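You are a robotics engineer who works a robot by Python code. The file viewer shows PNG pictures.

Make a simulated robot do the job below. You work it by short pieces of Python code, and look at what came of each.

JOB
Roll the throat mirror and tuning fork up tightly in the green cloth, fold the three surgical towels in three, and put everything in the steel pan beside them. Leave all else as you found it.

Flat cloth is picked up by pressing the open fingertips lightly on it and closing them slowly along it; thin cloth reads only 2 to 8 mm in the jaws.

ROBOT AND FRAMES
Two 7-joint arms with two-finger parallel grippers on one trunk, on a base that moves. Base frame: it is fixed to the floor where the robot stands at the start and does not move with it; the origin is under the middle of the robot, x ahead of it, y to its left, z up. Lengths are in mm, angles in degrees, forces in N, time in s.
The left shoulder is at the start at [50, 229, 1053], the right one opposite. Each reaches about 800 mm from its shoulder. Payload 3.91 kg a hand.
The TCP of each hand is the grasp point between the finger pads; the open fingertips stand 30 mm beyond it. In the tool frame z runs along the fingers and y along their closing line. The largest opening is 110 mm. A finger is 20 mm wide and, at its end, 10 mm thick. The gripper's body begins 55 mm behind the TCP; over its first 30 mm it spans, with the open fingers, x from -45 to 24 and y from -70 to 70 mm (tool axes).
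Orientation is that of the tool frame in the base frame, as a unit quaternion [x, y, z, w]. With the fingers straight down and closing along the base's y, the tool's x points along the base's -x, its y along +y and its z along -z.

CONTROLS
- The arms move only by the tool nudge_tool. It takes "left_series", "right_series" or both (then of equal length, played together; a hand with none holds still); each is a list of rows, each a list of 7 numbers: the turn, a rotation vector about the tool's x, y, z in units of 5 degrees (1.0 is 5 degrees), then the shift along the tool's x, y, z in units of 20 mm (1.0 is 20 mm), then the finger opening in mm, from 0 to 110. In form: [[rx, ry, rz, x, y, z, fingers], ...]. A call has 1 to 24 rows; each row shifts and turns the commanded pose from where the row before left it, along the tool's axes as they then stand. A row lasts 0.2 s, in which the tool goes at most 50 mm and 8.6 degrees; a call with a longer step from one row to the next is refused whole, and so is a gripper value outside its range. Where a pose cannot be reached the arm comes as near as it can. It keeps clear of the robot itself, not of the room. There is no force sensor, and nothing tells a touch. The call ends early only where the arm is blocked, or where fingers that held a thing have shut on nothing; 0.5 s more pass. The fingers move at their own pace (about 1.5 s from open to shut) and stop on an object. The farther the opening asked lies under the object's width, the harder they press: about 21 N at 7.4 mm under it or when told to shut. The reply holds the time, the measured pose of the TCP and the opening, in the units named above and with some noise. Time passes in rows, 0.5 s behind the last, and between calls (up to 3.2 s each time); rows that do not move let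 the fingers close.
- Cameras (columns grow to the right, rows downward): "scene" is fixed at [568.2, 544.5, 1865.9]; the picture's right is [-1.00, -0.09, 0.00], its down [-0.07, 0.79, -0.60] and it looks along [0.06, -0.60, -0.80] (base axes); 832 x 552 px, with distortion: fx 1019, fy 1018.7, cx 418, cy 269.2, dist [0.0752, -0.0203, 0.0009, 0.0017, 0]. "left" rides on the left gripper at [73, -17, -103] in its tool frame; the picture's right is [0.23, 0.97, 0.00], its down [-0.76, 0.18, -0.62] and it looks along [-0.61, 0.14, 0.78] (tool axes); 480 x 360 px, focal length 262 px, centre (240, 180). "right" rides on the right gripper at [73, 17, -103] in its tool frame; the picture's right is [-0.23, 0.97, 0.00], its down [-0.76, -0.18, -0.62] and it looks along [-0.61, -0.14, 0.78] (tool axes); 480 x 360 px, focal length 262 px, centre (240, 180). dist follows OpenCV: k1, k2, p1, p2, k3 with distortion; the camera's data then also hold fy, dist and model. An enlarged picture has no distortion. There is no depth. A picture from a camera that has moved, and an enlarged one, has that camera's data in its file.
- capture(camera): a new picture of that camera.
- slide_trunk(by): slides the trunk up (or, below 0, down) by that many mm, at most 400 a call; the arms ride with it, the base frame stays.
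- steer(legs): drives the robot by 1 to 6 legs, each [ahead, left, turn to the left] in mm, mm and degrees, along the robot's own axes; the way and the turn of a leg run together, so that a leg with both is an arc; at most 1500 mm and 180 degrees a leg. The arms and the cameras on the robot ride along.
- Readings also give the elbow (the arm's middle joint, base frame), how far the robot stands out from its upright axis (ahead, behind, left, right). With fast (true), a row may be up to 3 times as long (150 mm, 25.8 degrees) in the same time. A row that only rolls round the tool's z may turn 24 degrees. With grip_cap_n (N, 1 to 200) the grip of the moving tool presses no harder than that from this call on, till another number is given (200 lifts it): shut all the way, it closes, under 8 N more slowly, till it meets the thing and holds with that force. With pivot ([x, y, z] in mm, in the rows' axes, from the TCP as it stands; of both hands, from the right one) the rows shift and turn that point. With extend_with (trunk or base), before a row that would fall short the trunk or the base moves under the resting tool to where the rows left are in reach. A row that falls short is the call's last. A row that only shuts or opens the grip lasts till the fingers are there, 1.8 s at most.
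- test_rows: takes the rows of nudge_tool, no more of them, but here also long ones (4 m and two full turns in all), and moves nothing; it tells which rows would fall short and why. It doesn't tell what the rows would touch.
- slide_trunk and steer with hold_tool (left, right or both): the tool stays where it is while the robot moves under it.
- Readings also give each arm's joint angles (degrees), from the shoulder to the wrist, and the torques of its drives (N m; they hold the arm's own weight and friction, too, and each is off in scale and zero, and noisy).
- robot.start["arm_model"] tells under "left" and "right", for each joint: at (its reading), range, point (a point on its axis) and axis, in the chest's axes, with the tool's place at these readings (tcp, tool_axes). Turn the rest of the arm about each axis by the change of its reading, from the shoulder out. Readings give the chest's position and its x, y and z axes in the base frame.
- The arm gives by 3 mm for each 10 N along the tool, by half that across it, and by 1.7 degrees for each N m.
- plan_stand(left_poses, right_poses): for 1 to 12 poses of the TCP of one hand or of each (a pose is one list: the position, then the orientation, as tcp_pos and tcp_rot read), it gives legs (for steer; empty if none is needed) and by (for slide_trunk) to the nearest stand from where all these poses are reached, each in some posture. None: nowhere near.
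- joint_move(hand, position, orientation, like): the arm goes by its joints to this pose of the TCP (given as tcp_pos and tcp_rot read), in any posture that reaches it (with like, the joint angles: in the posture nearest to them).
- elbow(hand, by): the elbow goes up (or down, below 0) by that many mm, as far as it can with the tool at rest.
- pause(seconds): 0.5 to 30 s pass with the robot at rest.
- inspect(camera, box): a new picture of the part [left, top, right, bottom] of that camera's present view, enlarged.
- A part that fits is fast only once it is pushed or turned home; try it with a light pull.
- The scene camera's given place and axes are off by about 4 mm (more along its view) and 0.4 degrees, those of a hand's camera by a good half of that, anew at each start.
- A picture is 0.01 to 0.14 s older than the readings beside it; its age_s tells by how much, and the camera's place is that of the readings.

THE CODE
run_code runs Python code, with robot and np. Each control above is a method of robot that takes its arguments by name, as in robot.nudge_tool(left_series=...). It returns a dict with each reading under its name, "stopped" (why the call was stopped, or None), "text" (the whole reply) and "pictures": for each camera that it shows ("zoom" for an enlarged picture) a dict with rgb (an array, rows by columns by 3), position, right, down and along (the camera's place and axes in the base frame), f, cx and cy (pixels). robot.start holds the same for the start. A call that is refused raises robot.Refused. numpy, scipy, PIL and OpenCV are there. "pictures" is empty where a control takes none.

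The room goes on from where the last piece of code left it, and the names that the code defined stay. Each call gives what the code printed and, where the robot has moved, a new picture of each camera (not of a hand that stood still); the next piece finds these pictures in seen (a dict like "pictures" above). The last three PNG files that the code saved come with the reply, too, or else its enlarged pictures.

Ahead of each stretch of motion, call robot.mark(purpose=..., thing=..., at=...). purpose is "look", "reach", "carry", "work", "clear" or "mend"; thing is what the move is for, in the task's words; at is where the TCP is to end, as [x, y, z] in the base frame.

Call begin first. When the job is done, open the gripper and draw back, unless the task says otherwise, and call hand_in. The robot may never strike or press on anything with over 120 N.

Request:
begin()

```text
The code runs in /workdir/runs/start0.
t: 0.0
left_tcp_pos: [391.4, 146.3, 1096.7]
left_tcp_rot: [0.002, 1.0, -0.004, 0.002]
left_width: 110.0
left_joint angles: [135.5, 37.0, -104.3, 100.5, -52.4, 97.3, -118.7]
left_joint torques: [10.75, -2.38, 5.16, -3.28, -0.01, -0.14, 0.12]
left_elbow: [235.0, 399.9, 1233.8]
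right_tcp_pos: [380.9, -168.7, 992.6]
right_tcp_rot: [0.0, 1.0, -0.004, 0.003]
right_width: 110.0
right_joint angles: [109.9, 46.4, -88.1, 115.4, -70.9, 98.9, -109.4]
right_joint torques: [10.43, -1.64, 4.79, -1.89, -0.21, 0.14, 0.07]
right_elbow: [264.1, -440.0, 1131.0]
trunk travel left (down, up): [-273.0, 230.0]
robot x, y, heading: [2.2, 1.5, -0.3]
stands out: [440.0, 300.0, 470.0, 500.0]
chest position: [0.1, -0.0, 1052.8]
chest axes: [[1.0, 0.0, 0.0], [0.0, 1.0, 0.0], [0.0, 0.0, 1.0]]
at 0 s; pictures: scene, right, left
```

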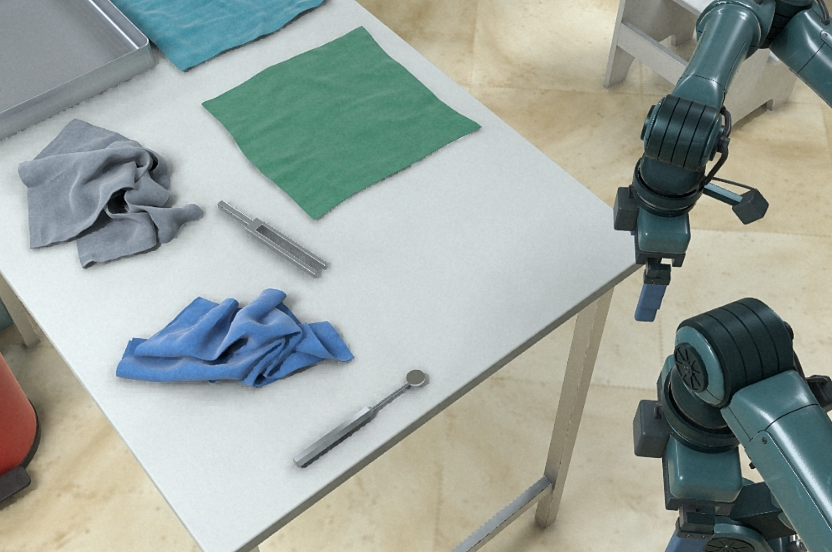

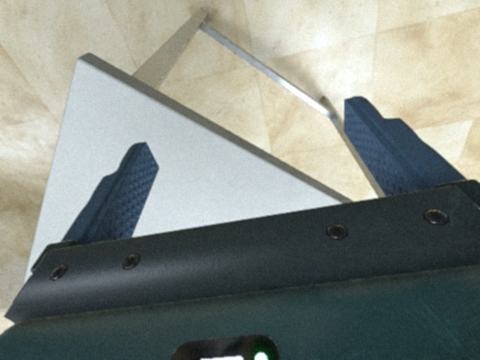

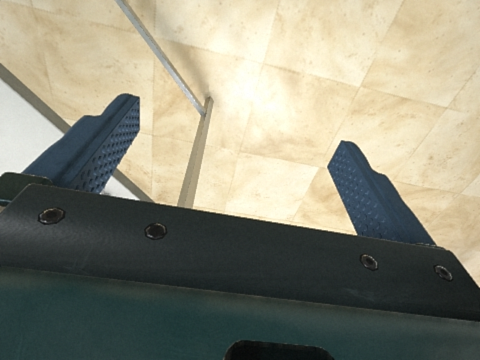

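```python
import numpy as np, json
s=robot.start
for k,v in s.items():
    if k=='pictures':
        for c,p in v.items():
            print(c,{a:(b if a!='rgb' else b.shape) for a,b in p.items()})
    else: print(k,v)
from PIL import Image
im=Image.fromarray(s['pictures']['scene']['rgb']).resize((1664,1104),Image.LANCZOS); im.save('a.png')
```

```text
stopped None
text t: 0.0
left_tcp_pos: [391.4, 146.3, 1096.7]
left_tcp_rot: [0.002, 1.0, -0.004, 0.002]
left_width: 110.0
left_joint angles: [135.5, 37.0, -104.3, 100.5, -52.4, 97.3, -118.7]
left_joint torques: [10.75, -2.38, 5.16, -3.28, -0.01, -0.14, 0.12]
left_elbow: [235.0, 399.9, 1233.8]
right_tcp_pos: [380.9, -168.7, 992.6]
right_tcp_rot: [0.0, 1.0, -0.004, 0.003]
right_width: 110.0
right_joint angles: [109.9, 46.4, -88.1, 115.4, -70.9, 98.9, -109.4]
right_joint torques: [10.43, -1.64, 4.79, -1.89, -0.21, 0.14, 0.07]
right_elbow: [264.1, -440.0, 1131.0]
trunk travel left (down, up): [-273.0, 230.0]
robot x, y, heading: [2.2, 1.5, -0.3]
stands out: [440.0, 300.0, 470.0, 500.0]
chest position: [0.1, -0.0, 1052.8]
chest axes: [[1.0, 0.0, 0.0], [0.0, 1.0, 0.0], [0.0, 0.0, 1.0]]
t 0.0
left_tcp_pos [391.4, 146.3, 1096.7]
left_tcp_rot [0.002, 1.0, -0.004, 0.002]
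left_width 110.0
left_joint angles [135.5, 37.0, -104.3, 100.5, -52.4, 97.3, -118.7]
left_joint torques [10.75, -2.38, 5.16, -3.28, -0.01, -0.14, 0.12]
left_elbow [235.0, 399.9, 1233.8]
right_tcp_pos [380.9, -168.7, 992.6]
right_tcp_rot [0.0, 1.0, -0.004, 0.003]
right_width 110.0
right_joint angles [109.9, 46.4, -88.1, 115.4, -70.9, 98.9, -109.4]
right_joint torques [10.43, -1.64, 4.79, -1.89, -0.21, 0.14, 0.07]
right_elbow [264.1, -440.0, 1131.0]
trunk travel left (down, up) [-273.0, 230.0]
robot x, y, heading [2.2, 1.5, -0.3]
stands out [440.0, 300.0, 470.0, 500.0]
chest position [0.1, -0.0, 1052.8]
chest axes [[1.0, 0.0, 0.0], [0.0, 1.0, 0.0], [0.0, 0.0, 1.0]]
scene {'position': array([ 568.2,  544.5, 1865.9]), 'right': array([-0.9958, -0.0914,  0.    ]), 'down': array([-0.0728,  0.7933, -0.6045]), 'along': array([ 0.0552, -0.602 , -0.7966]), 'f': 1019.0, 'cx': 418.0, 'cy': 269.2, 'fy': 1018.7, 'dist': array([ 0.0752, -0.0203,  0.0009,  0.0017,  0.    ]), 'model': 'radial', 'age_s': 0.062, 'rgb': (552, 832, 3)}
right {'position': array([ 305.1, -150.1, 1095.1]), 'right': array([ 0.2273,  0.9738, -0.0078]), 'down': array([ 0.7576, -0.1718,  0.6298]), 'along': array([ 0.6119, -0.1492, -0.7768]), 'f': 262.4, 'cx': 240.0, 'cy': 180.0, 'age_s': 0.017, 'rgb': (360, 480, 3)}
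left {'position': array([ 317.8,  130.8, 1200. ]), 'right': array([-0.2232,  0.9747, -0.0105]), 'down': array([0.7592, 0.1806, 0.6253]), 'along': array([ 0.6114,  0.1315, -0.7803]), 'f': 262.4, 'cx': 240.0, 'cy': 180.0, 'age_s': 0.03, 'rgb': (360, 480, 3)}
arm_model {'left': {'at': [135.47, 36.98, -104.28, 100.46, -52.4, 97.26, -118.72], 'range': [[-66.0, 170.0], [-23.0, 147.0], [-147.0, 147.0], [2.0, 144.0], [-164.0, 164.0], [-115.0, 115.0], [-172.0, 172.0]], 'point': [[50.0, 164.6, 0.0], [50.0, 229.0, 0.0], [102.1, 284.9, 53.0], [235.4, 400.0, 181.4], [293.9, 325.4, 206.5], [390.5, 147.8, 234.0], [390.7, 147.4, 179.0]], 'axis': [[0.0, -1.0, 0.0], [-0.7129, 0.0, 0.7013], [-0.5602, -0.6015, -0.5695], [0.5868, 0.1971, -0.7854], [-0.4732, 0.8705, -0.1351], [0.8786, 0.4775, -0.0006], [-0.0037, 0.0081, 1.0]], 'slides': [False, False, False, False, False, False, False], 'tcp': [391.2, 146.3, 44.0], 'tool_axes': [[-1.0, 0.0035, -0.0037], [0.0035, 1.0, -0.0081], [0.0037, -0.0081, -1.0]]}, 'right': {'at': [109.9, 46.42, -88.14, 115.41, -70.89, 98.93, -109.41], 'range': [[-66.0, 170.0], [-23.0, 147.0], [-147.0, 147.0], [2.0, 144.0], [-164.0, 164.0], [-115.0, 115.0], [-172.0, 172.0]], 'point': [[50.0, -164.6, 0.0], [50.0, -229.0, 0.0], [110.3, -296.4, 21.8], [264.3, -439.8, 78.3], [313.2, -357.4, 99.2], [379.9, -167.0, 129.7], [380.1, -167.5, 74.7]], 'axis': [[0.0, -1.0, 0.0], [0.3403, 0.0, -0.9403], [0.6482, -0.7245, 0.2346], [-0.3622, -0.0223, 0.9318], [0.3269, 0.9332, 0.1495], [-0.9434, 0.3317, -0.0074], [0.005, -0.008, -1.0]], 'slides': [False, False, False, False, False, False, False], 'tcp': [380.8, -168.6, -60.3], 'tool_axes': [[-1.0, -0.0007, -0.005], [-0.0007, 1.0, -0.008], [0.005, -0.008, -1.0]]}}
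at 0 s; pictures: a.png
```

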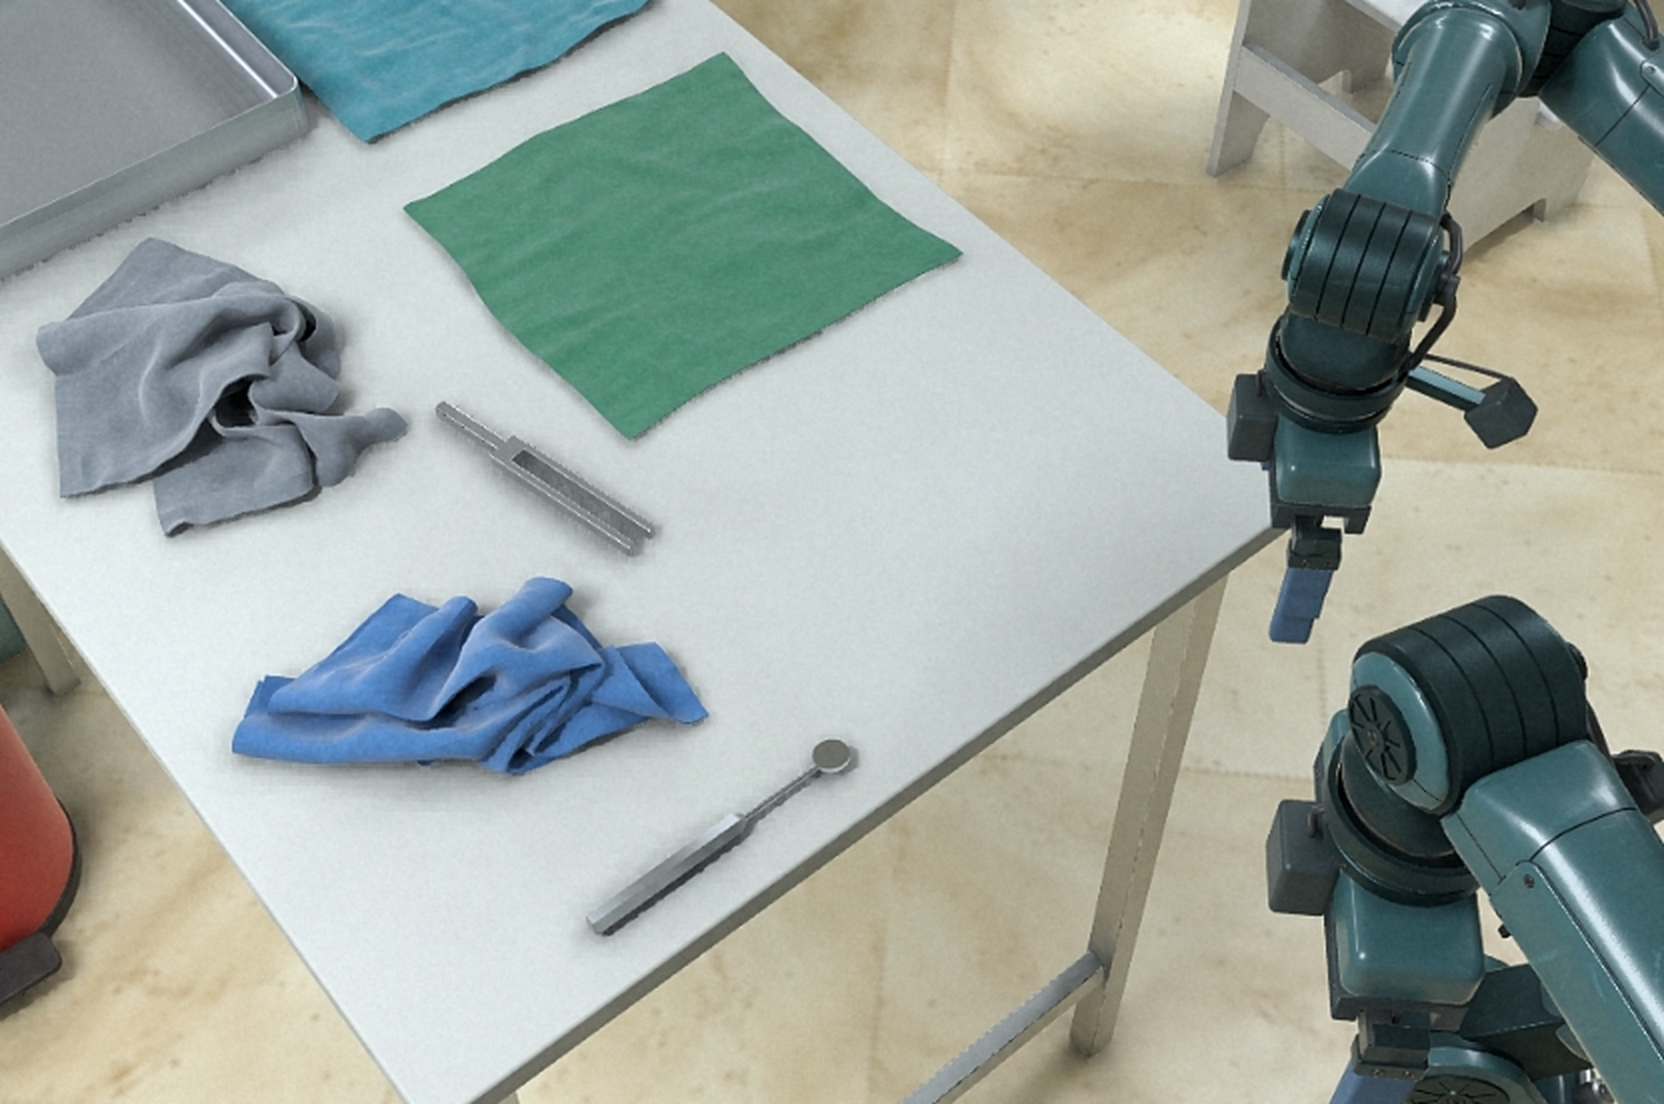

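```python
import cv2
from scipy.spatial.transform import Rotation as R
def ray(p,u,v):
    if 'dist' in p and p['dist'] is not None and np.any(p['dist']):
        K=np.array([[p['f'],0,p['cx']],[0,p.get('fy',p['f']),p['cy']],[0,0,1]])
        x,y=cv2.undistortPoints(np.array([[[u,v]]],float),K,np.array(p['dist'],float))[0,0]
    else:
        x=(u-p['cx'])/p['f']; y=(v-p['cy'])/p.get('fy',p['f'])
    d=np.array(p['right'])*x+np.array(p['down'])*y+np.array(p['along'])
    return np.array(p['position'],float), d/np.linalg.norm(d)
def onz(p,u,v,z):
    o,d=ray(p,u,v); return o+d*(z-o[2])/d[2]
def proj(p,P):
    P=np.atleast_2d(np.array(P,float))-np.array(p['position'])
    X=P@np.array(p['right']);Y=P@np.array(p['down']);Z=P@np.array(p['along'])
    x=X/Z;y=Y/Z
    if 'dist' in p and p['dist'] is not None:
        k1,k2,p1,p2,k3=p['dist'];r2=x*x+y*y
        c=1+k1*r2+k2*r2**2+k3*r2**3
        x,y=x*c+2*p1*x*y+p2*(r2+2*x*x), y*c+p1*(r2+2*y*y)+2*p2*x*y
    uv=np.stack([x*p['f']+p['cx'],y*p.get('fy',p['f'])+p['cy']],1)
    uv[Z<=0]=-1e4
    return uv
def tri(obs):
    A=np.zeros((3,3));b=np.zeros(3)
    for p,u,v in obs:
        o,d=ray(p,u,v);M=np.eye(3)-np.outer(d,d);A+=M;b+=M@o
    X=np.linalg.solve(A,b)
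    return X,[np.linalg.norm(np.cross(X-ray(p,u,v)[0],ray(p,u,v)[1])) for p,u,v in obs]
P0=robot.start['pictures']
Image.fromarray(P0['right']['rgb']).resize((1440,1080),Image.LANCZOS).save('a.png')
z1=robot.inspect(camera='scene',box=[540,140,720,320])
Image.fromarray(z1['pictures']['zoom']['rgb']).save('b.png')
print({a:(b if a!='rgb' else b.shape) for a,b in z1['pictures']['zoom'].items()})
```

```text
{'position': array([ 568.2,  544.5, 1865.9]), 'right': array([-0.9958, -0.0914,  0.    ]), 'down': array([-0.0728,  0.7933, -0.6045]), 'along': array([ 0.0552, -0.602 , -0.7966]), 'f': 3122.4, 'cx': -229.6, 'cy': 395.0, 'age_s': 0.062, 'rgb': (550, 832, 3)}
at 0 s; pictures: a.png, b.png
```

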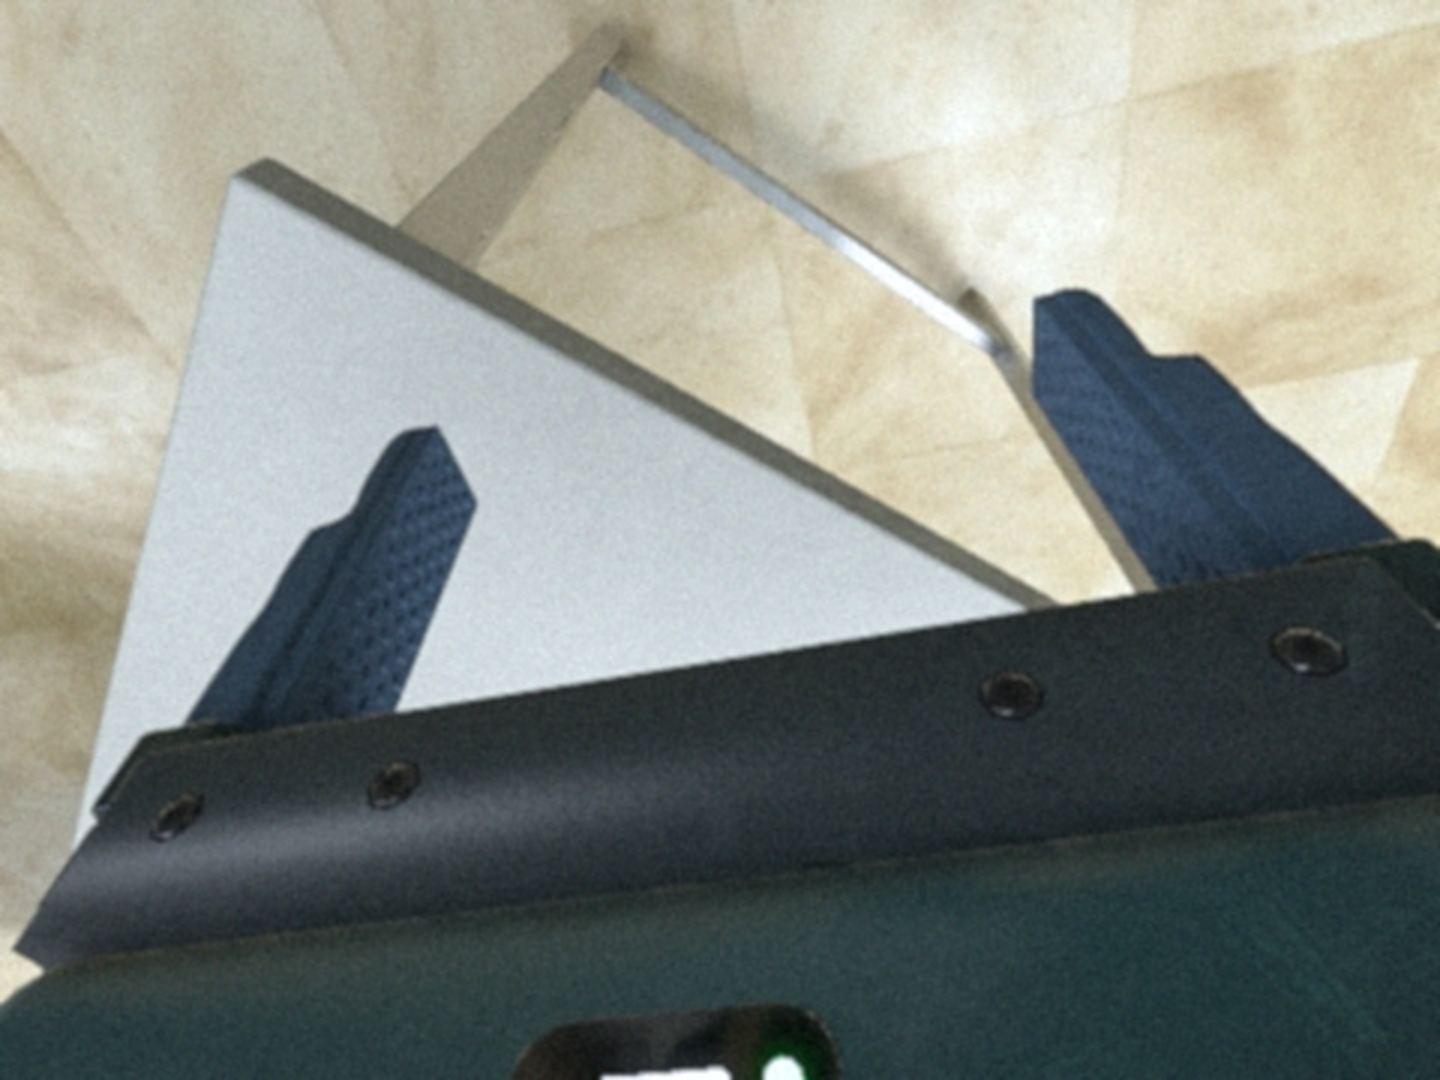

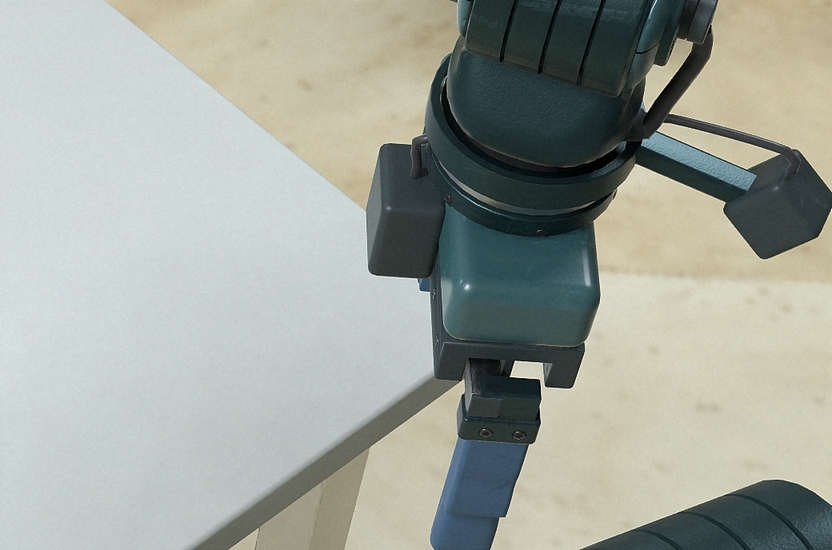

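```python
pr=P0['right'];ps=P0['scene'];pz=z1['pictures']['zoom']
def plane(p,a,b):
    o,d1=ray(p,*a);o,d2=ray(p,*b);n=np.cross(d1,d2);n/=np.linalg.norm(n);return n,o
for z in [780,800,820,840,860]:
    c=onz(pr,(232-1)/3,(179-1)/3,z); e1=onz(pr,1030/3,608/3,z); e2=onz(pr,75/3,840/3,z)
    A=onz(pz,104,0,z);B=onz(pz,366,211,z);C=onz(pz,434,376,z);D=onz(pz,188,550,z)
    M=np.array([(B-A)[:2],(D-C)[:2]]).T; t=np.linalg.solve(M,(C-A)[:2]); X=A+(B-A)*t[0]
    print(z,c.round(),X.round(), np.degrees(np.arctan2(*(e1-c)[1::-1])),np.degrees(np.arctan2(*(e2-c)[1::-1])),np.degrees(np.arctan2(*(D-C)[1::-1])),np.degrees(np.arctan2(*(A-B)[1::-1])))
```

```text
780 [ 341. -350.  780.] [ 321. -345.  780.] 44.896730952686326 -45.94842136391733 43.915566052570185 -45.07945362727169
800 [ 339. -338.  800.] [ 326. -329.  800.] 44.896730952686326 -45.94842136391734 43.91556605257025 -45.07945362727169
820 [ 337. -325.  820.] [ 330. -312.  820.] 44.896730952686326 -45.94842136391733 43.91556605257021 -45.07945362727164
840 [ 334. -312.  840.] [ 335. -296.  840.] 44.896730952686326 -45.94842136391733 43.91556605257025 -45.07945362727166
860 [ 332. -300.  860.] [ 339. -280.  860.] 44.896730952686326 -45.94842136391734 43.91556605257025 -45.07945362727167
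at 0 s; pictures: none, as the robot has not moved
```

```python
pl=P0['left']
Image.fromarray(pl['rgb']).resize((1440,1080),Image.LANCZOS).save('a.png')
```

```text
at 0 s; pictures: a.png
```

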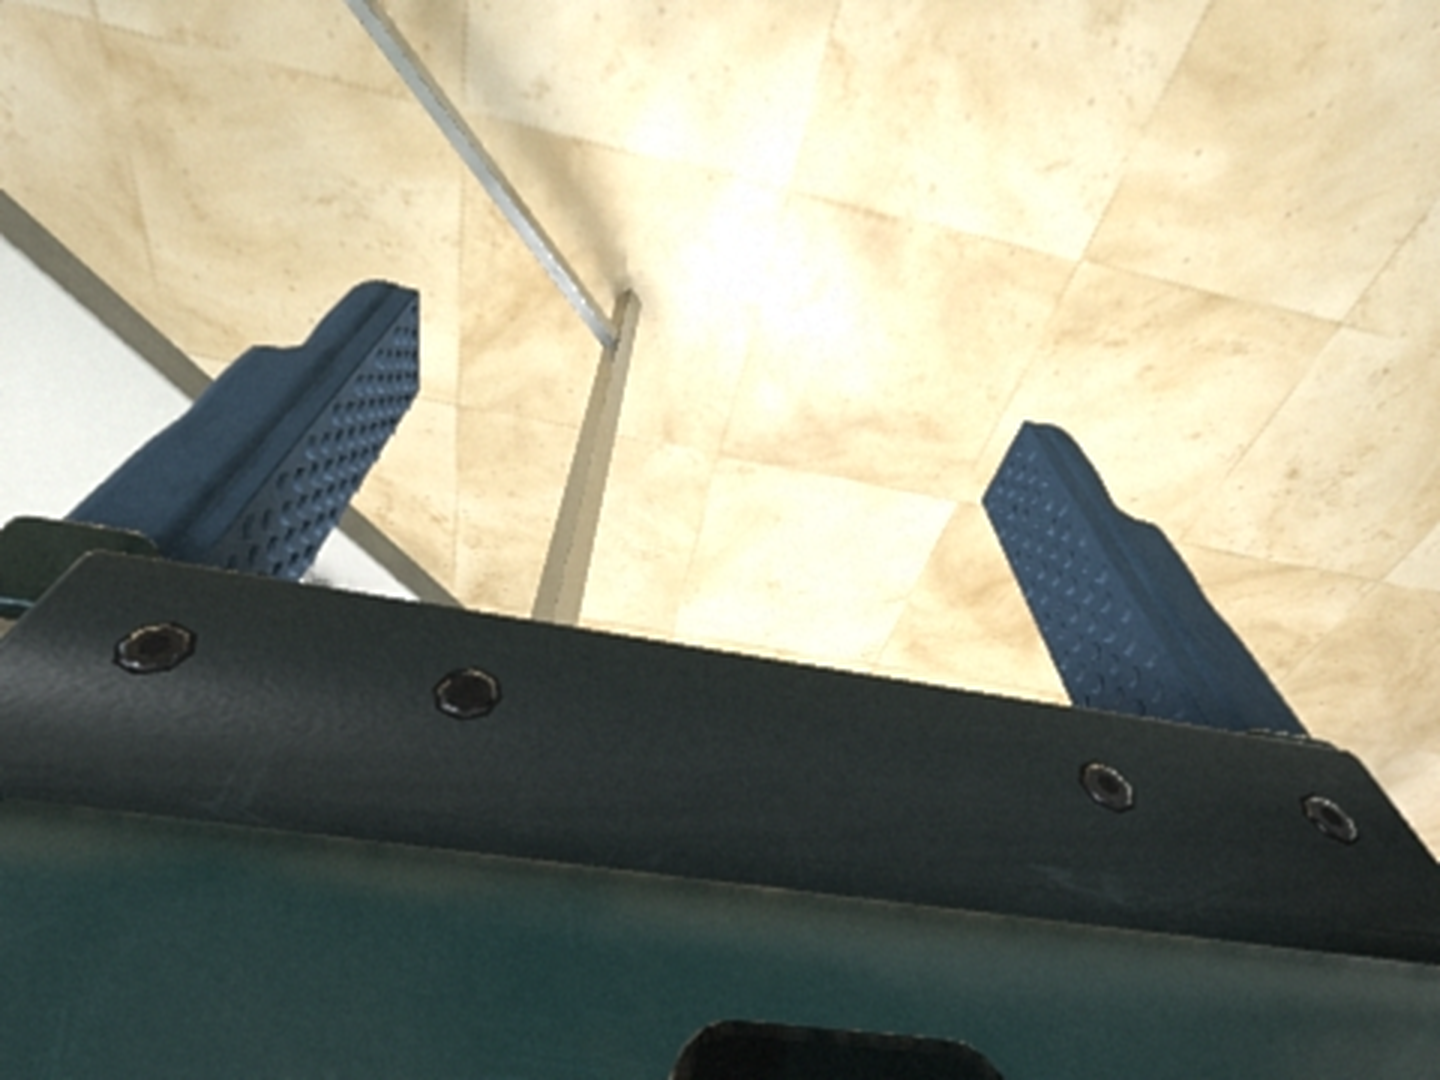

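```python
nn=np.array([-1,1,0])/2**.5
for z in [740,760,780,800,820,840]:
    print(z,[round(onz(p,u,v,z)@nn) for p,u,v in [(pl,0,231/3),(pl,191/3,399/3),(pl,422/3,601/3),(pr,231/3,178/3),(pr,1030/3,608/3),(pz,434,376),(pz,188,550),(ps,240,548)]])
def topmap(p,z,x0,x1,y0,y1,s=1.0,frame=None,grid=50):
    # picture: up = +X, left = +Y
    W=int((y1-y0)*s);H=int((x1-x0)*s)
    vv,uu=np.mgrid[0:H,0:W]
    X=x1-vv/s;Y=y1-uu/s
    Pn=np.stack([X.ravel(),Y.ravel(),np.full(X.size,z)],1)
    if frame is not None: Pn=frame(Pn)
    uv=proj(p,Pn).astype(np.float32)
    im=cv2.remap(p['rgb'],uv[:,0].reshape(H,W),uv[:,1].reshape(H,W),cv2.INTER_CUBIC)
    im=np.ascontiguousarray(im)
    if grid:
        ov=im.copy()
        for x in range(int(np.ceil(x0/grid))*grid,int(x1)+1,grid):
            v=int(round((x1-x)*s));cv2.line(ov,(0,v),(W,v),(255,255,0),1)
        for y in range(int(np.ceil(y0/grid))*grid,int(y1)+1,grid):
            u=int(round((y1-y)*s));cv2.line(ov,(u,0),(u,H),(255,255,0),1)
        im=cv2.addWeighted(im,.75,ov,.25,0)
        for x in range(int(np.ceil(x0/grid))*grid,int(x1)+1,grid):
            v=int(round((x1-x)*s));cv2.putText(im,str(x),(2,v-2),0,.4,(255,0,0),1)
        for y in range(int(np.ceil(y0/grid))*grid,int(y1)+1,grid):
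            u=int(round((y1-y)*s));cv2.putText(im,str(y),(u+2,12),0,.4,(255,0,0),1)
    return im
Image.fromarray(topmap(ps,790,200,1300,-1000,200,1.0)).save('a.png')
```

```text
740 [-564, -566, -569, -510, -511, -489, -492, -497]
760 [-545, -547, -550, -500, -501, -481, -483, -488]
780 [-526, -529, -531, -489, -490, -472, -475, -479]
800 [-508, -510, -512, -479, -479, -464, -467, -471]
820 [-489, -491, -493, -468, -469, -455, -458, -462]
840 [-470, -472, -474, -457, -458, -447, -450, -454]
at 0 s; pictures: a.png
```

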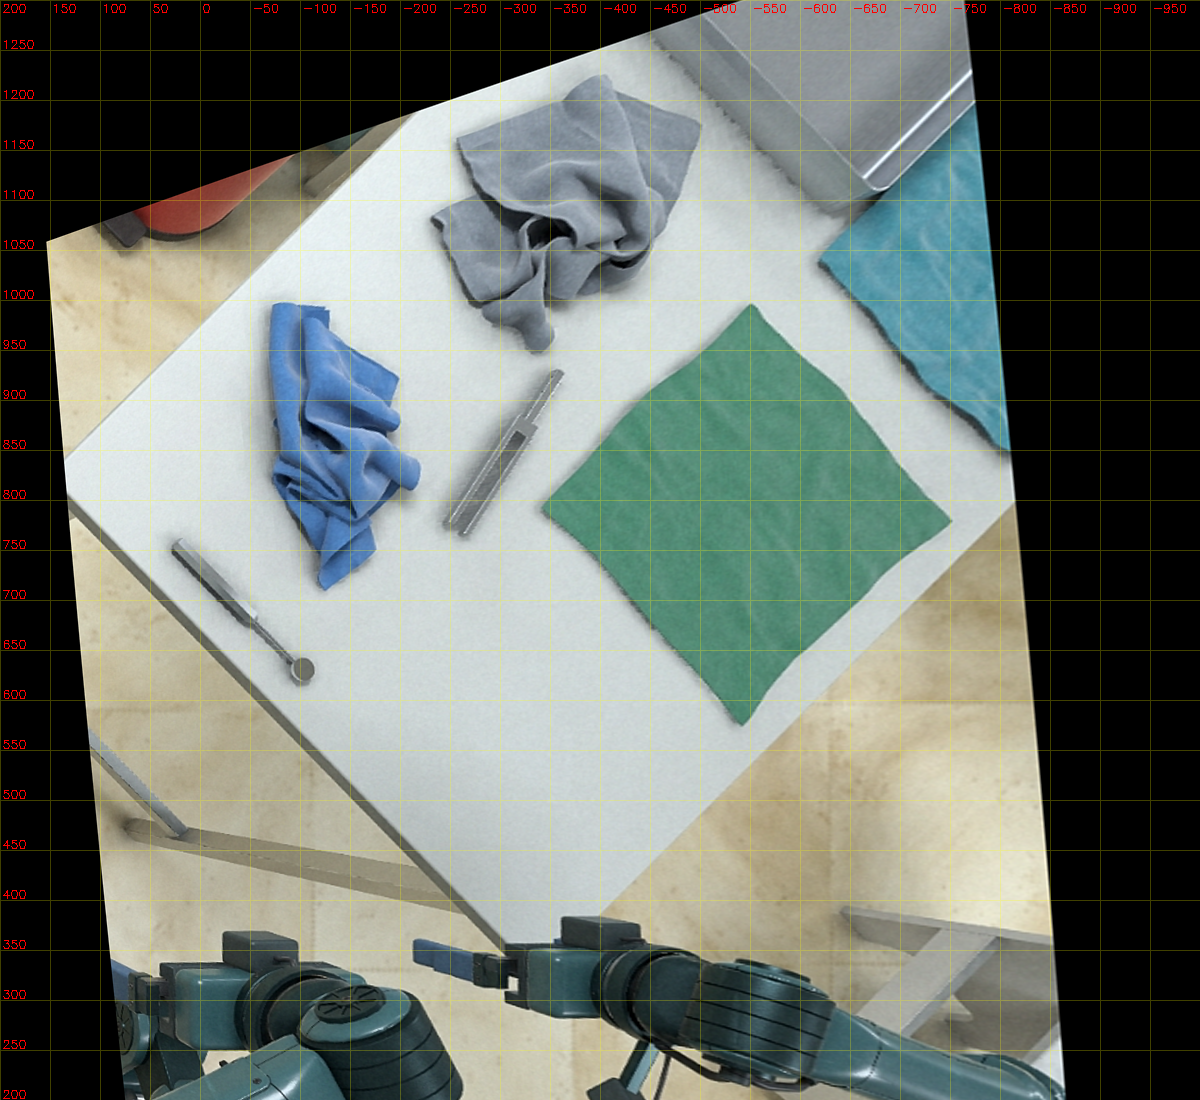

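```python
ZT=880.
A=onz(pz,104,0,ZT);B=onz(pz,366,211,ZT);C=onz(pz,434,376,ZT);D=onz(pz,188,550,ZT)
M=np.array([(B-A)[:2],(D-C)[:2]]).T; t=np.linalg.solve(M,(C-A)[:2]); X=A+(B-A)*t[0]
print(X, onz(pr,231/3,178/3,ZT))
E=onz(ps,355,0,ZT);print(E,np.degrees(np.arctan2(*(E-X)[1::-1])))
# table frame: a = across (away from near long side), b = left (so things have b<0)
TH=np.radians(45.)
O=np.array([336.,-270.,0])
Rt=np.array([[np.cos(TH),-np.sin(TH),0],[np.sin(TH),np.cos(TH),0],[0,0,1]])
def T2B(P): return np.asarray(P,float)@Rt.T+O
def B2T(P): return (np.asarray(P,float)-O)@Rt
Image.fromarray(topmap(ps,ZT,-100,750,-1100,100,1.2,frame=T2B)).save('a.png')
Image.fromarray(topmap(ps,0,-1200,1400,-2200,700,0.45,frame=T2B,grid=200)).save('b.png')
print(B2T([0,0,0]))
z2=robot.inspect(camera='scene',box=[570,0,832,175]);Image.fromarray(z2['pictures']['zoom']['rgb']).save('c.png')
```

```text
[ 344.0163475  -263.26983519  880.        ] [ 329.8840385  -286.89343047  880.        ]
[ 778.1232107  -700.42745825  880.        ] -45.200622144652144
[-46.66904756 428.5067094    0.        ]
at 0 s; pictures: a.png, b.png, c.png
```

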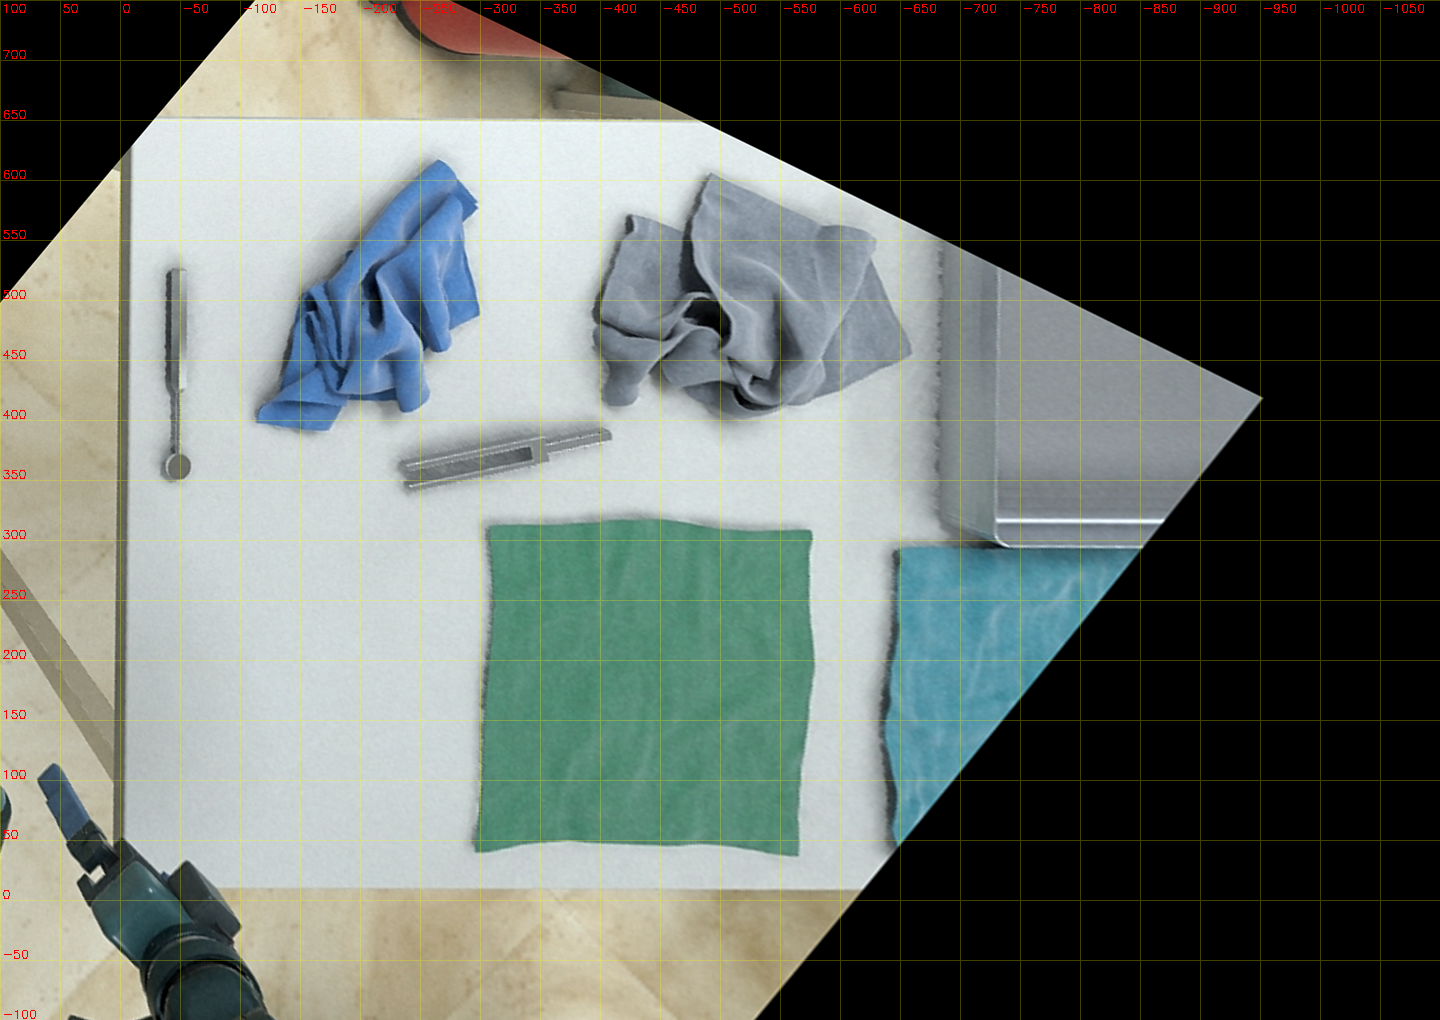

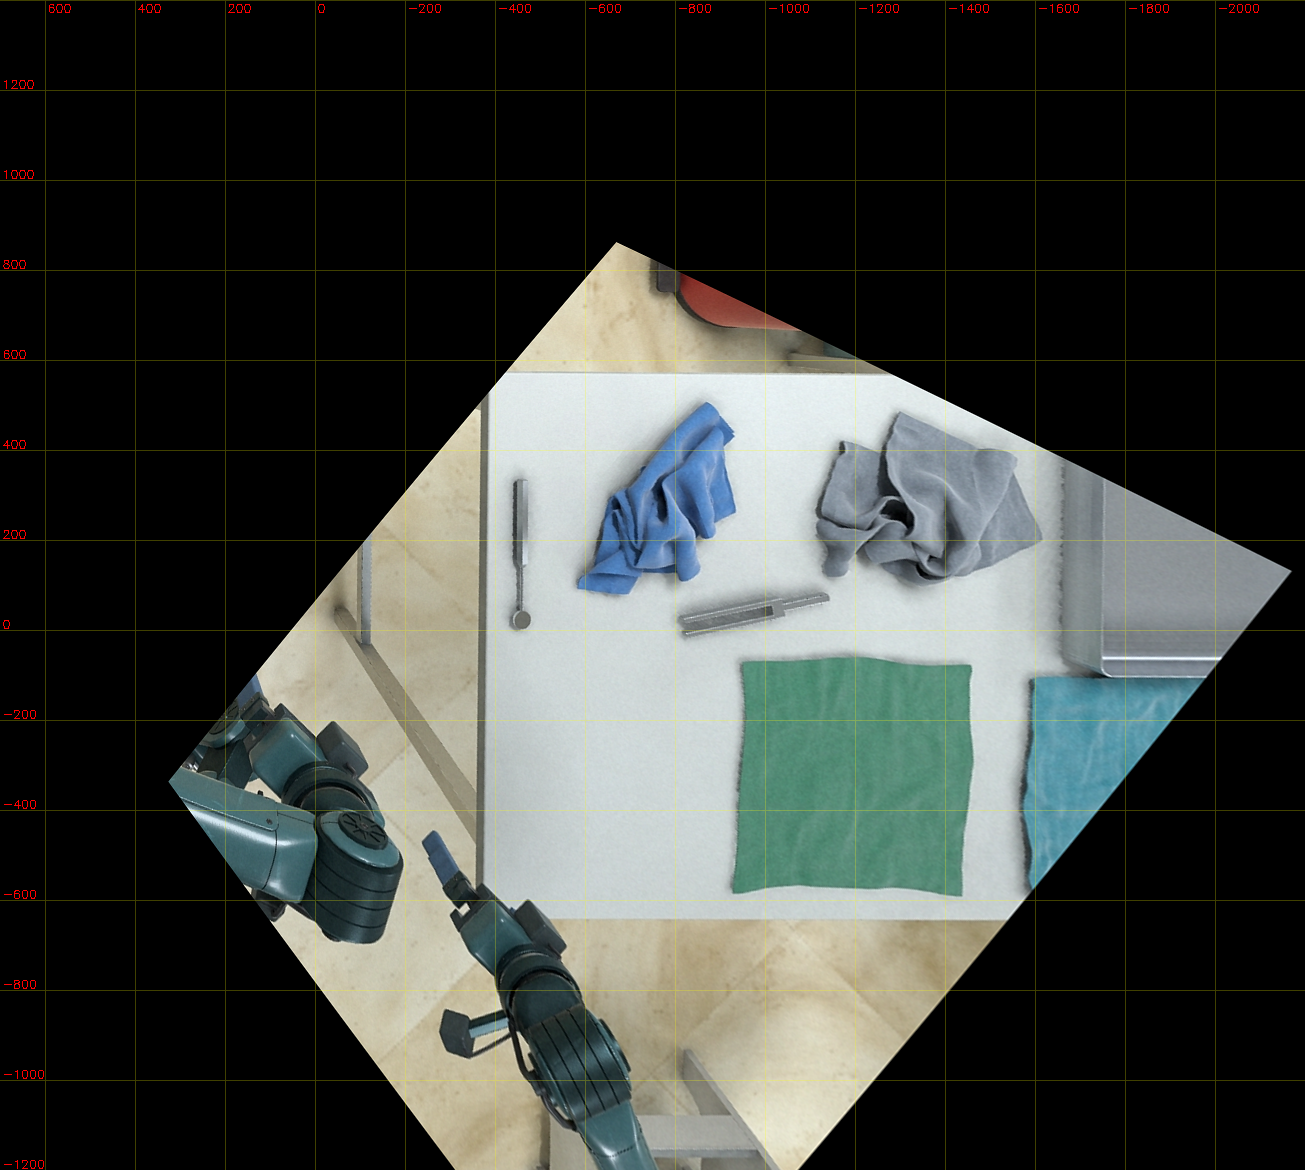

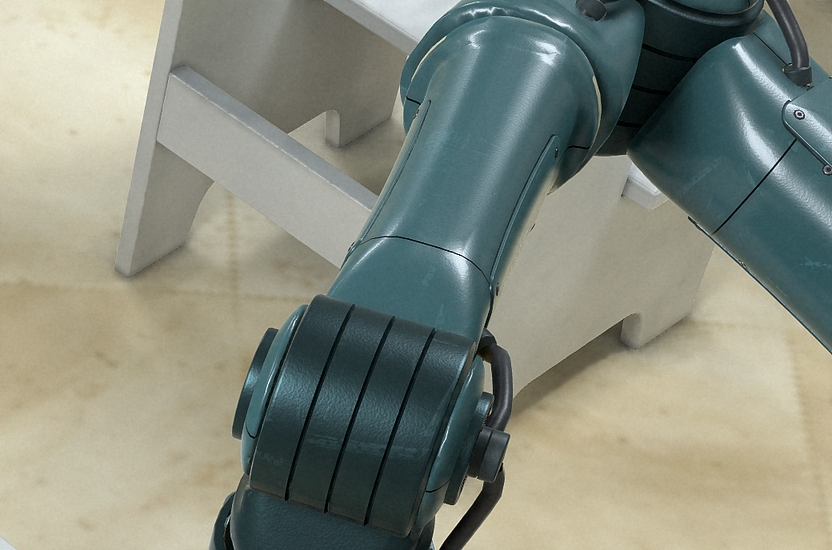

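```python
import time
for n,b in [('a',[0,100,240,280]),('b',[100,270,370,410]),('c',[200,180,450,480])]:
    t0=time.time();z=robot.inspect(camera='scene',box=b);Image.fromarray(z['pictures']['zoom']['rgb']).save(n+'.png');print(time.time()-t0)
# check scene camera against the right fingertip
def tool(r,h): return np.array(r[h+'_tcp_pos']),R.from_quat(r[h+'_tcp_rot']).as_matrix()
p,M=tool(robot.start,'right')
print(proj(pz,[p+M@np.array([x,y,30]) for x in(-10,10) for y in (55,65)]))
print(onz(ps,545,529,0),onz(pr,612/3,24/3,0),onz(pr,970/3,288/3,0),onz(pl,627/3,289/3,0))
```

```text
0.95729660987854
0.8397440910339355
0.8256938457489014
[[437.94693945 498.92124923]
 [438.96593706 522.12767129]
 [494.80769638 503.33223571]
 [496.13564387 526.58382927]]
[ 398.47912408 -265.74655245    0.        ] [ 382.60379526 -306.90594757    0.        ] [798.07515564  89.99788706   0.        ] [803.10041236  80.22642546   0.        ]
at 0 s; pictures: a.png, b.png, c.png
```

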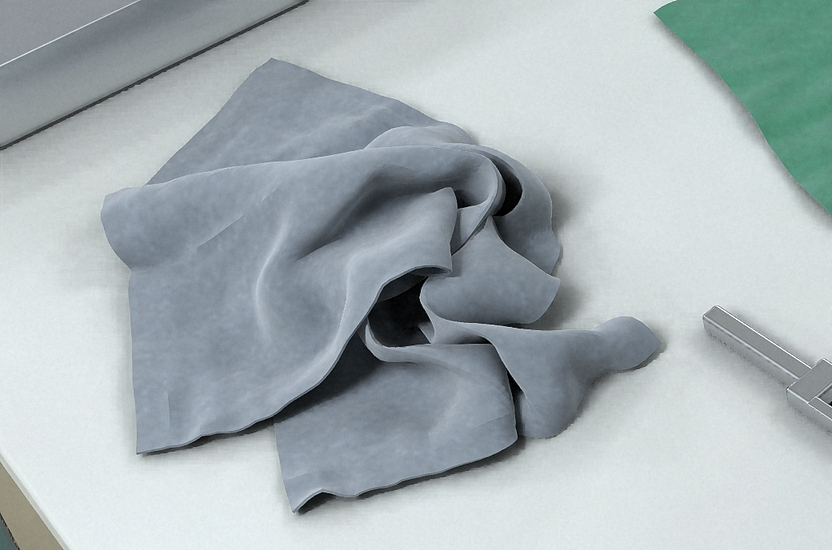

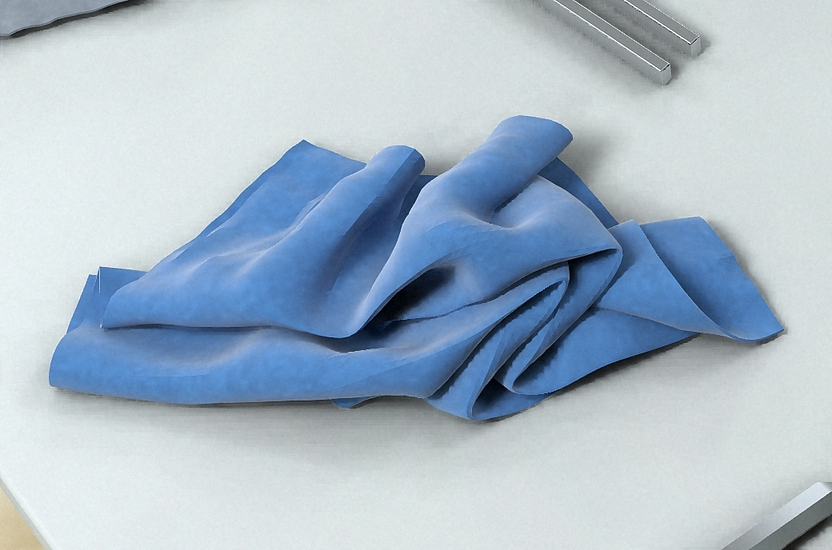

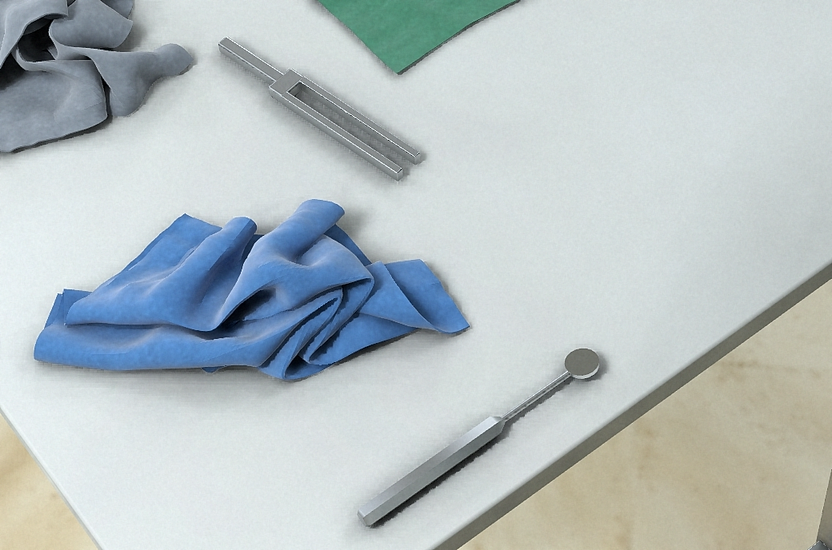

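```python
def ori(yaw=0,tilt=0,tdir=0):
    # fingers down; yaw: turn about vertical from (tool x=-a, y=+b); tilt: fingers lean toward direction tdir (deg, in table frame). returns matrix in table frame
    M0=np.array([[-1,0,0],[0,1,0],[0,0,-1.]])
    M=R.from_euler('z',yaw,degrees=True).as_matrix()@M0
    d=np.radians(tdir); ax=np.array([np.sin(d),-np.cos(d),0])
    return R.from_rotvec(ax*np.radians(tilt)).as_matrix()@M
def P7(p,M): return list(map(float,T2B(p)))+list(map(float,R.from_matrix(Rt@M).as_quat()))
print(ori(0,30,0)[:,2])
for L,Rr in [([P7([480,-300,890],ori())],[P7([480,-600,890],ori())]),([P7([400,-300,890],ori()),P7([50,-300,890],ori())],[P7([400,-600,890],ori()),P7([50,-600,890],ori())]),([P7([300,-400,890],ori())],[P7([300,-800,890],ori())])]:
    try:
        r=robot.plan_stand(left_poses=L,right_poses=Rr);print(r['text'] if r else r)
    except Exception as e: print(e)
```

```text
[ 0.5        0.        -0.8660254]
legs: [[1200.0, 75.0, 0.0], [0.0, 0.0, 30.0]]
by: 100.0
legs: None
by: None
legs: [[525.0, -750.0, 0.0], [0.0, 0.0, 30.0]]
by: 0.0
at 0 s; pictures: scene
```

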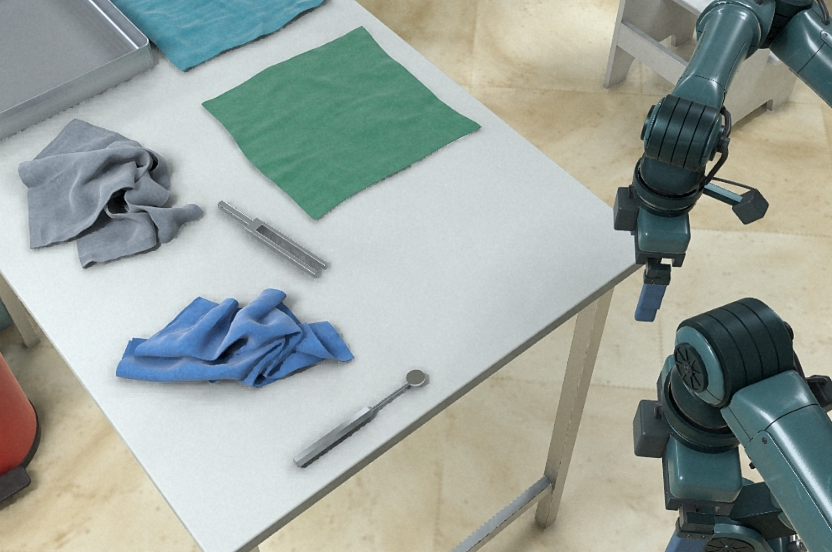

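```python
O=np.array([334.,-298.,0]); ZT=858.
for a,b in [(250,-500),(300,-500),(330,-550),(360,-600),(390,-600),(420,-600),(450,-650),(330,-700),(360,-700),(400,-750)]:
    r=robot.plan_stand(left_poses=[P7([a,b+150,890],ori())],right_poses=[P7([a,b-150,890],ori())])
    if r['legs']: 
        l=np.array(r['legs']);print(a,b,r['legs'],r['by'],B2T([l[0,0],l[0,1],0]).round())
    else: print(a,b,r['legs'])
AM=robot.start['arm_model']
def fk(h,q,full=False):
    m=AM[h];Rm=np.eye(3);t=np.zeros(3);pts=[];axs=[]
    for i in range(7):
        ax=np.array(m['axis'][i]);ax=ax/np.linalg.norm(ax);pt=np.array(m['point'][i])
        pts.append(Rm@pt+t);axs.append(Rm@ax)
        Ri=R.from_rotvec(ax*np.radians(q[i]-m['at'][i])).as_matrix()
        t=t+Rm@(pt-Ri@pt);Rm=Rm@Ri
    p=Rm@np.array(m['tcp'])+t;M=Rm@np.array(m['tool_axes']).T
    return (p,M,np.array(pts),np.array(axs)) if full else (p,M)
for h in('left','right'): print(fk(h,robot.start[h+'_joint angles']),tool(robot.start,h)); print(fk(h,[0]*7,True))
```

```text
250 -500 [[450.0, -675.0, 0.0], [0.0, 0.0, 30.0]] 0.0 [-185. -349.    0.]
300 -500 [[450.0, -675.0, 0.0], [0.0, 0.0, 30.0]] 0.0 [-185. -349.    0.]
330 -550 [[525.0, -750.0, 0.0], [0.0, 0.0, 30.0]] 0.0 [-185. -455.    0.]
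360 -600 [[525.0, -750.0, 0.0], [0.0, 0.0, 30.0]] 0.0 [-185. -455.    0.]
390 -600 None
420 -600 None
450 -650 None
330 -700 [[600.0, -825.0, 0.0], [0.0, 0.0, 30.0]] 0.0 [-185. -561.    0.]
360 -700 [[600.0, -825.0, 0.0], [0.0, 0.0, 30.0]] 0.0 [-185. -561.    0.]
400 -750 None
(array([391.00151616, 146.54111149,  43.98493318]), array([[-1.0000014 ,  0.00325472,  0.00354177],
       [ 0.00325945,  1.0000082 , -0.00713069],
       [-0.00353664, -0.00713211, -1.00000795]])) (array([ 391.4,  146.3, 1096.7]), array([[-0.999984  ,  0.0040159 ,  0.0039839 ],
       [ 0.0039839 ,  0.99996   , -0.00800781],
       [-0.0040159 , -0.00799181, -0.99996   ]]))
(array([  50.16814289,  228.8870138 , -800.08823363]), array([[-1.00001296e+00,  8.67387095e-05, -1.21520298e-05],
       [ 1.16705746e-04,  1.00003893e+00,  1.71607672e-06],
       [ 4.05007818e-05, -1.12344651e-05, -1.00003965e+00]]), array([[  50.        ,  164.6       ,    0.        ],
       [  50.        ,  229.        ,    0.        ],
       [  50.02674295,  228.94950921,  -92.99578881],
       [  70.00438159,  228.88004663, -310.03115258],
       [  50.04900006,  228.9672074 , -406.04779255],
       [  50.12828348,  228.91183892, -610.08102673],
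       [  50.16926143,  228.89328017, -665.08282648]]), array([[ 0.00000000e+00, -1.00000000e+00,  0.00000000e+00],
       [ 1.00000000e+00,  0.00000000e+00, -7.14111315e-07],
       [-2.30558336e-05,  2.89651319e-05,  9.99999999e-01],
       [-4.78721242e-05, -9.99999998e-01,  3.32540445e-05],
       [-6.37001934e-05,  2.39269834e-05,  9.99999998e-01],
       [-3.55111879e-05, -9.99999999e-01,  1.52142208e-05],
       [ 1.21515480e-05, -1.71600868e-06,  1.00000000e+00]]))
(array([ 380.9081107 , -168.34431715,  -60.09611789]), array([[-9.99995348e-01, -8.26396794e-04,  5.84055120e-03],
       [-8.28236682e-04,  1.00000623e+00, -7.16432710e-03],
       [-5.84017988e-03, -7.16568559e-03, -1.00000178e+00]])) (array([ 380.9, -168.7,  992.6]), array([[-9.99982000e-01,  2.39994000e-05,  5.99985000e-03],
       [-2.39994000e-05,  9.99968001e-01, -7.99980000e-03],
       [-5.99985000e-03, -7.99980000e-03, -9.99950001e-01]]))
(array([  50.0204876 , -229.17501588, -800.03582523]), array([[-1.00001274e+00, -1.21561397e-04,  2.85934904e-05],
       [-8.15662368e-05,  1.00003222e+00, -1.76680010e-04],
       [-3.41779232e-05, -1.73181475e-04, -1.00004448e+00]]), array([[  50.        , -164.6       ,    0.        ],
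       [  50.        , -229.        ,    0.        ],
       [  49.97111513, -229.01423817,  -93.02735599],
       [  69.95979938, -229.09924973, -309.98877025],
       [  49.91897384, -229.03533571, -405.9895058 ],
       [  49.90858392, -229.07058583, -610.02699904],
       [  49.99164015, -229.13115021, -665.02953929]]), array([[ 0.00000000e+00, -1.00000000e+00,  0.00000000e+00],
       [-9.99999997e-01,  0.00000000e+00,  7.88426981e-05],
       [-6.69231081e-05, -7.39872937e-05, -9.99999995e-01],
       [ 7.03860496e-05, -9.99999993e-01,  9.53921762e-05],
       [-6.31400614e-05, -1.85956010e-04, -9.99999981e-01],
       [ 4.80996216e-05, -9.99999988e-01,  1.47276055e-04],
       [ 2.85922180e-05, -1.76672148e-04, -9.99999984e-01]]))
at 0 s; pictures: scene
```

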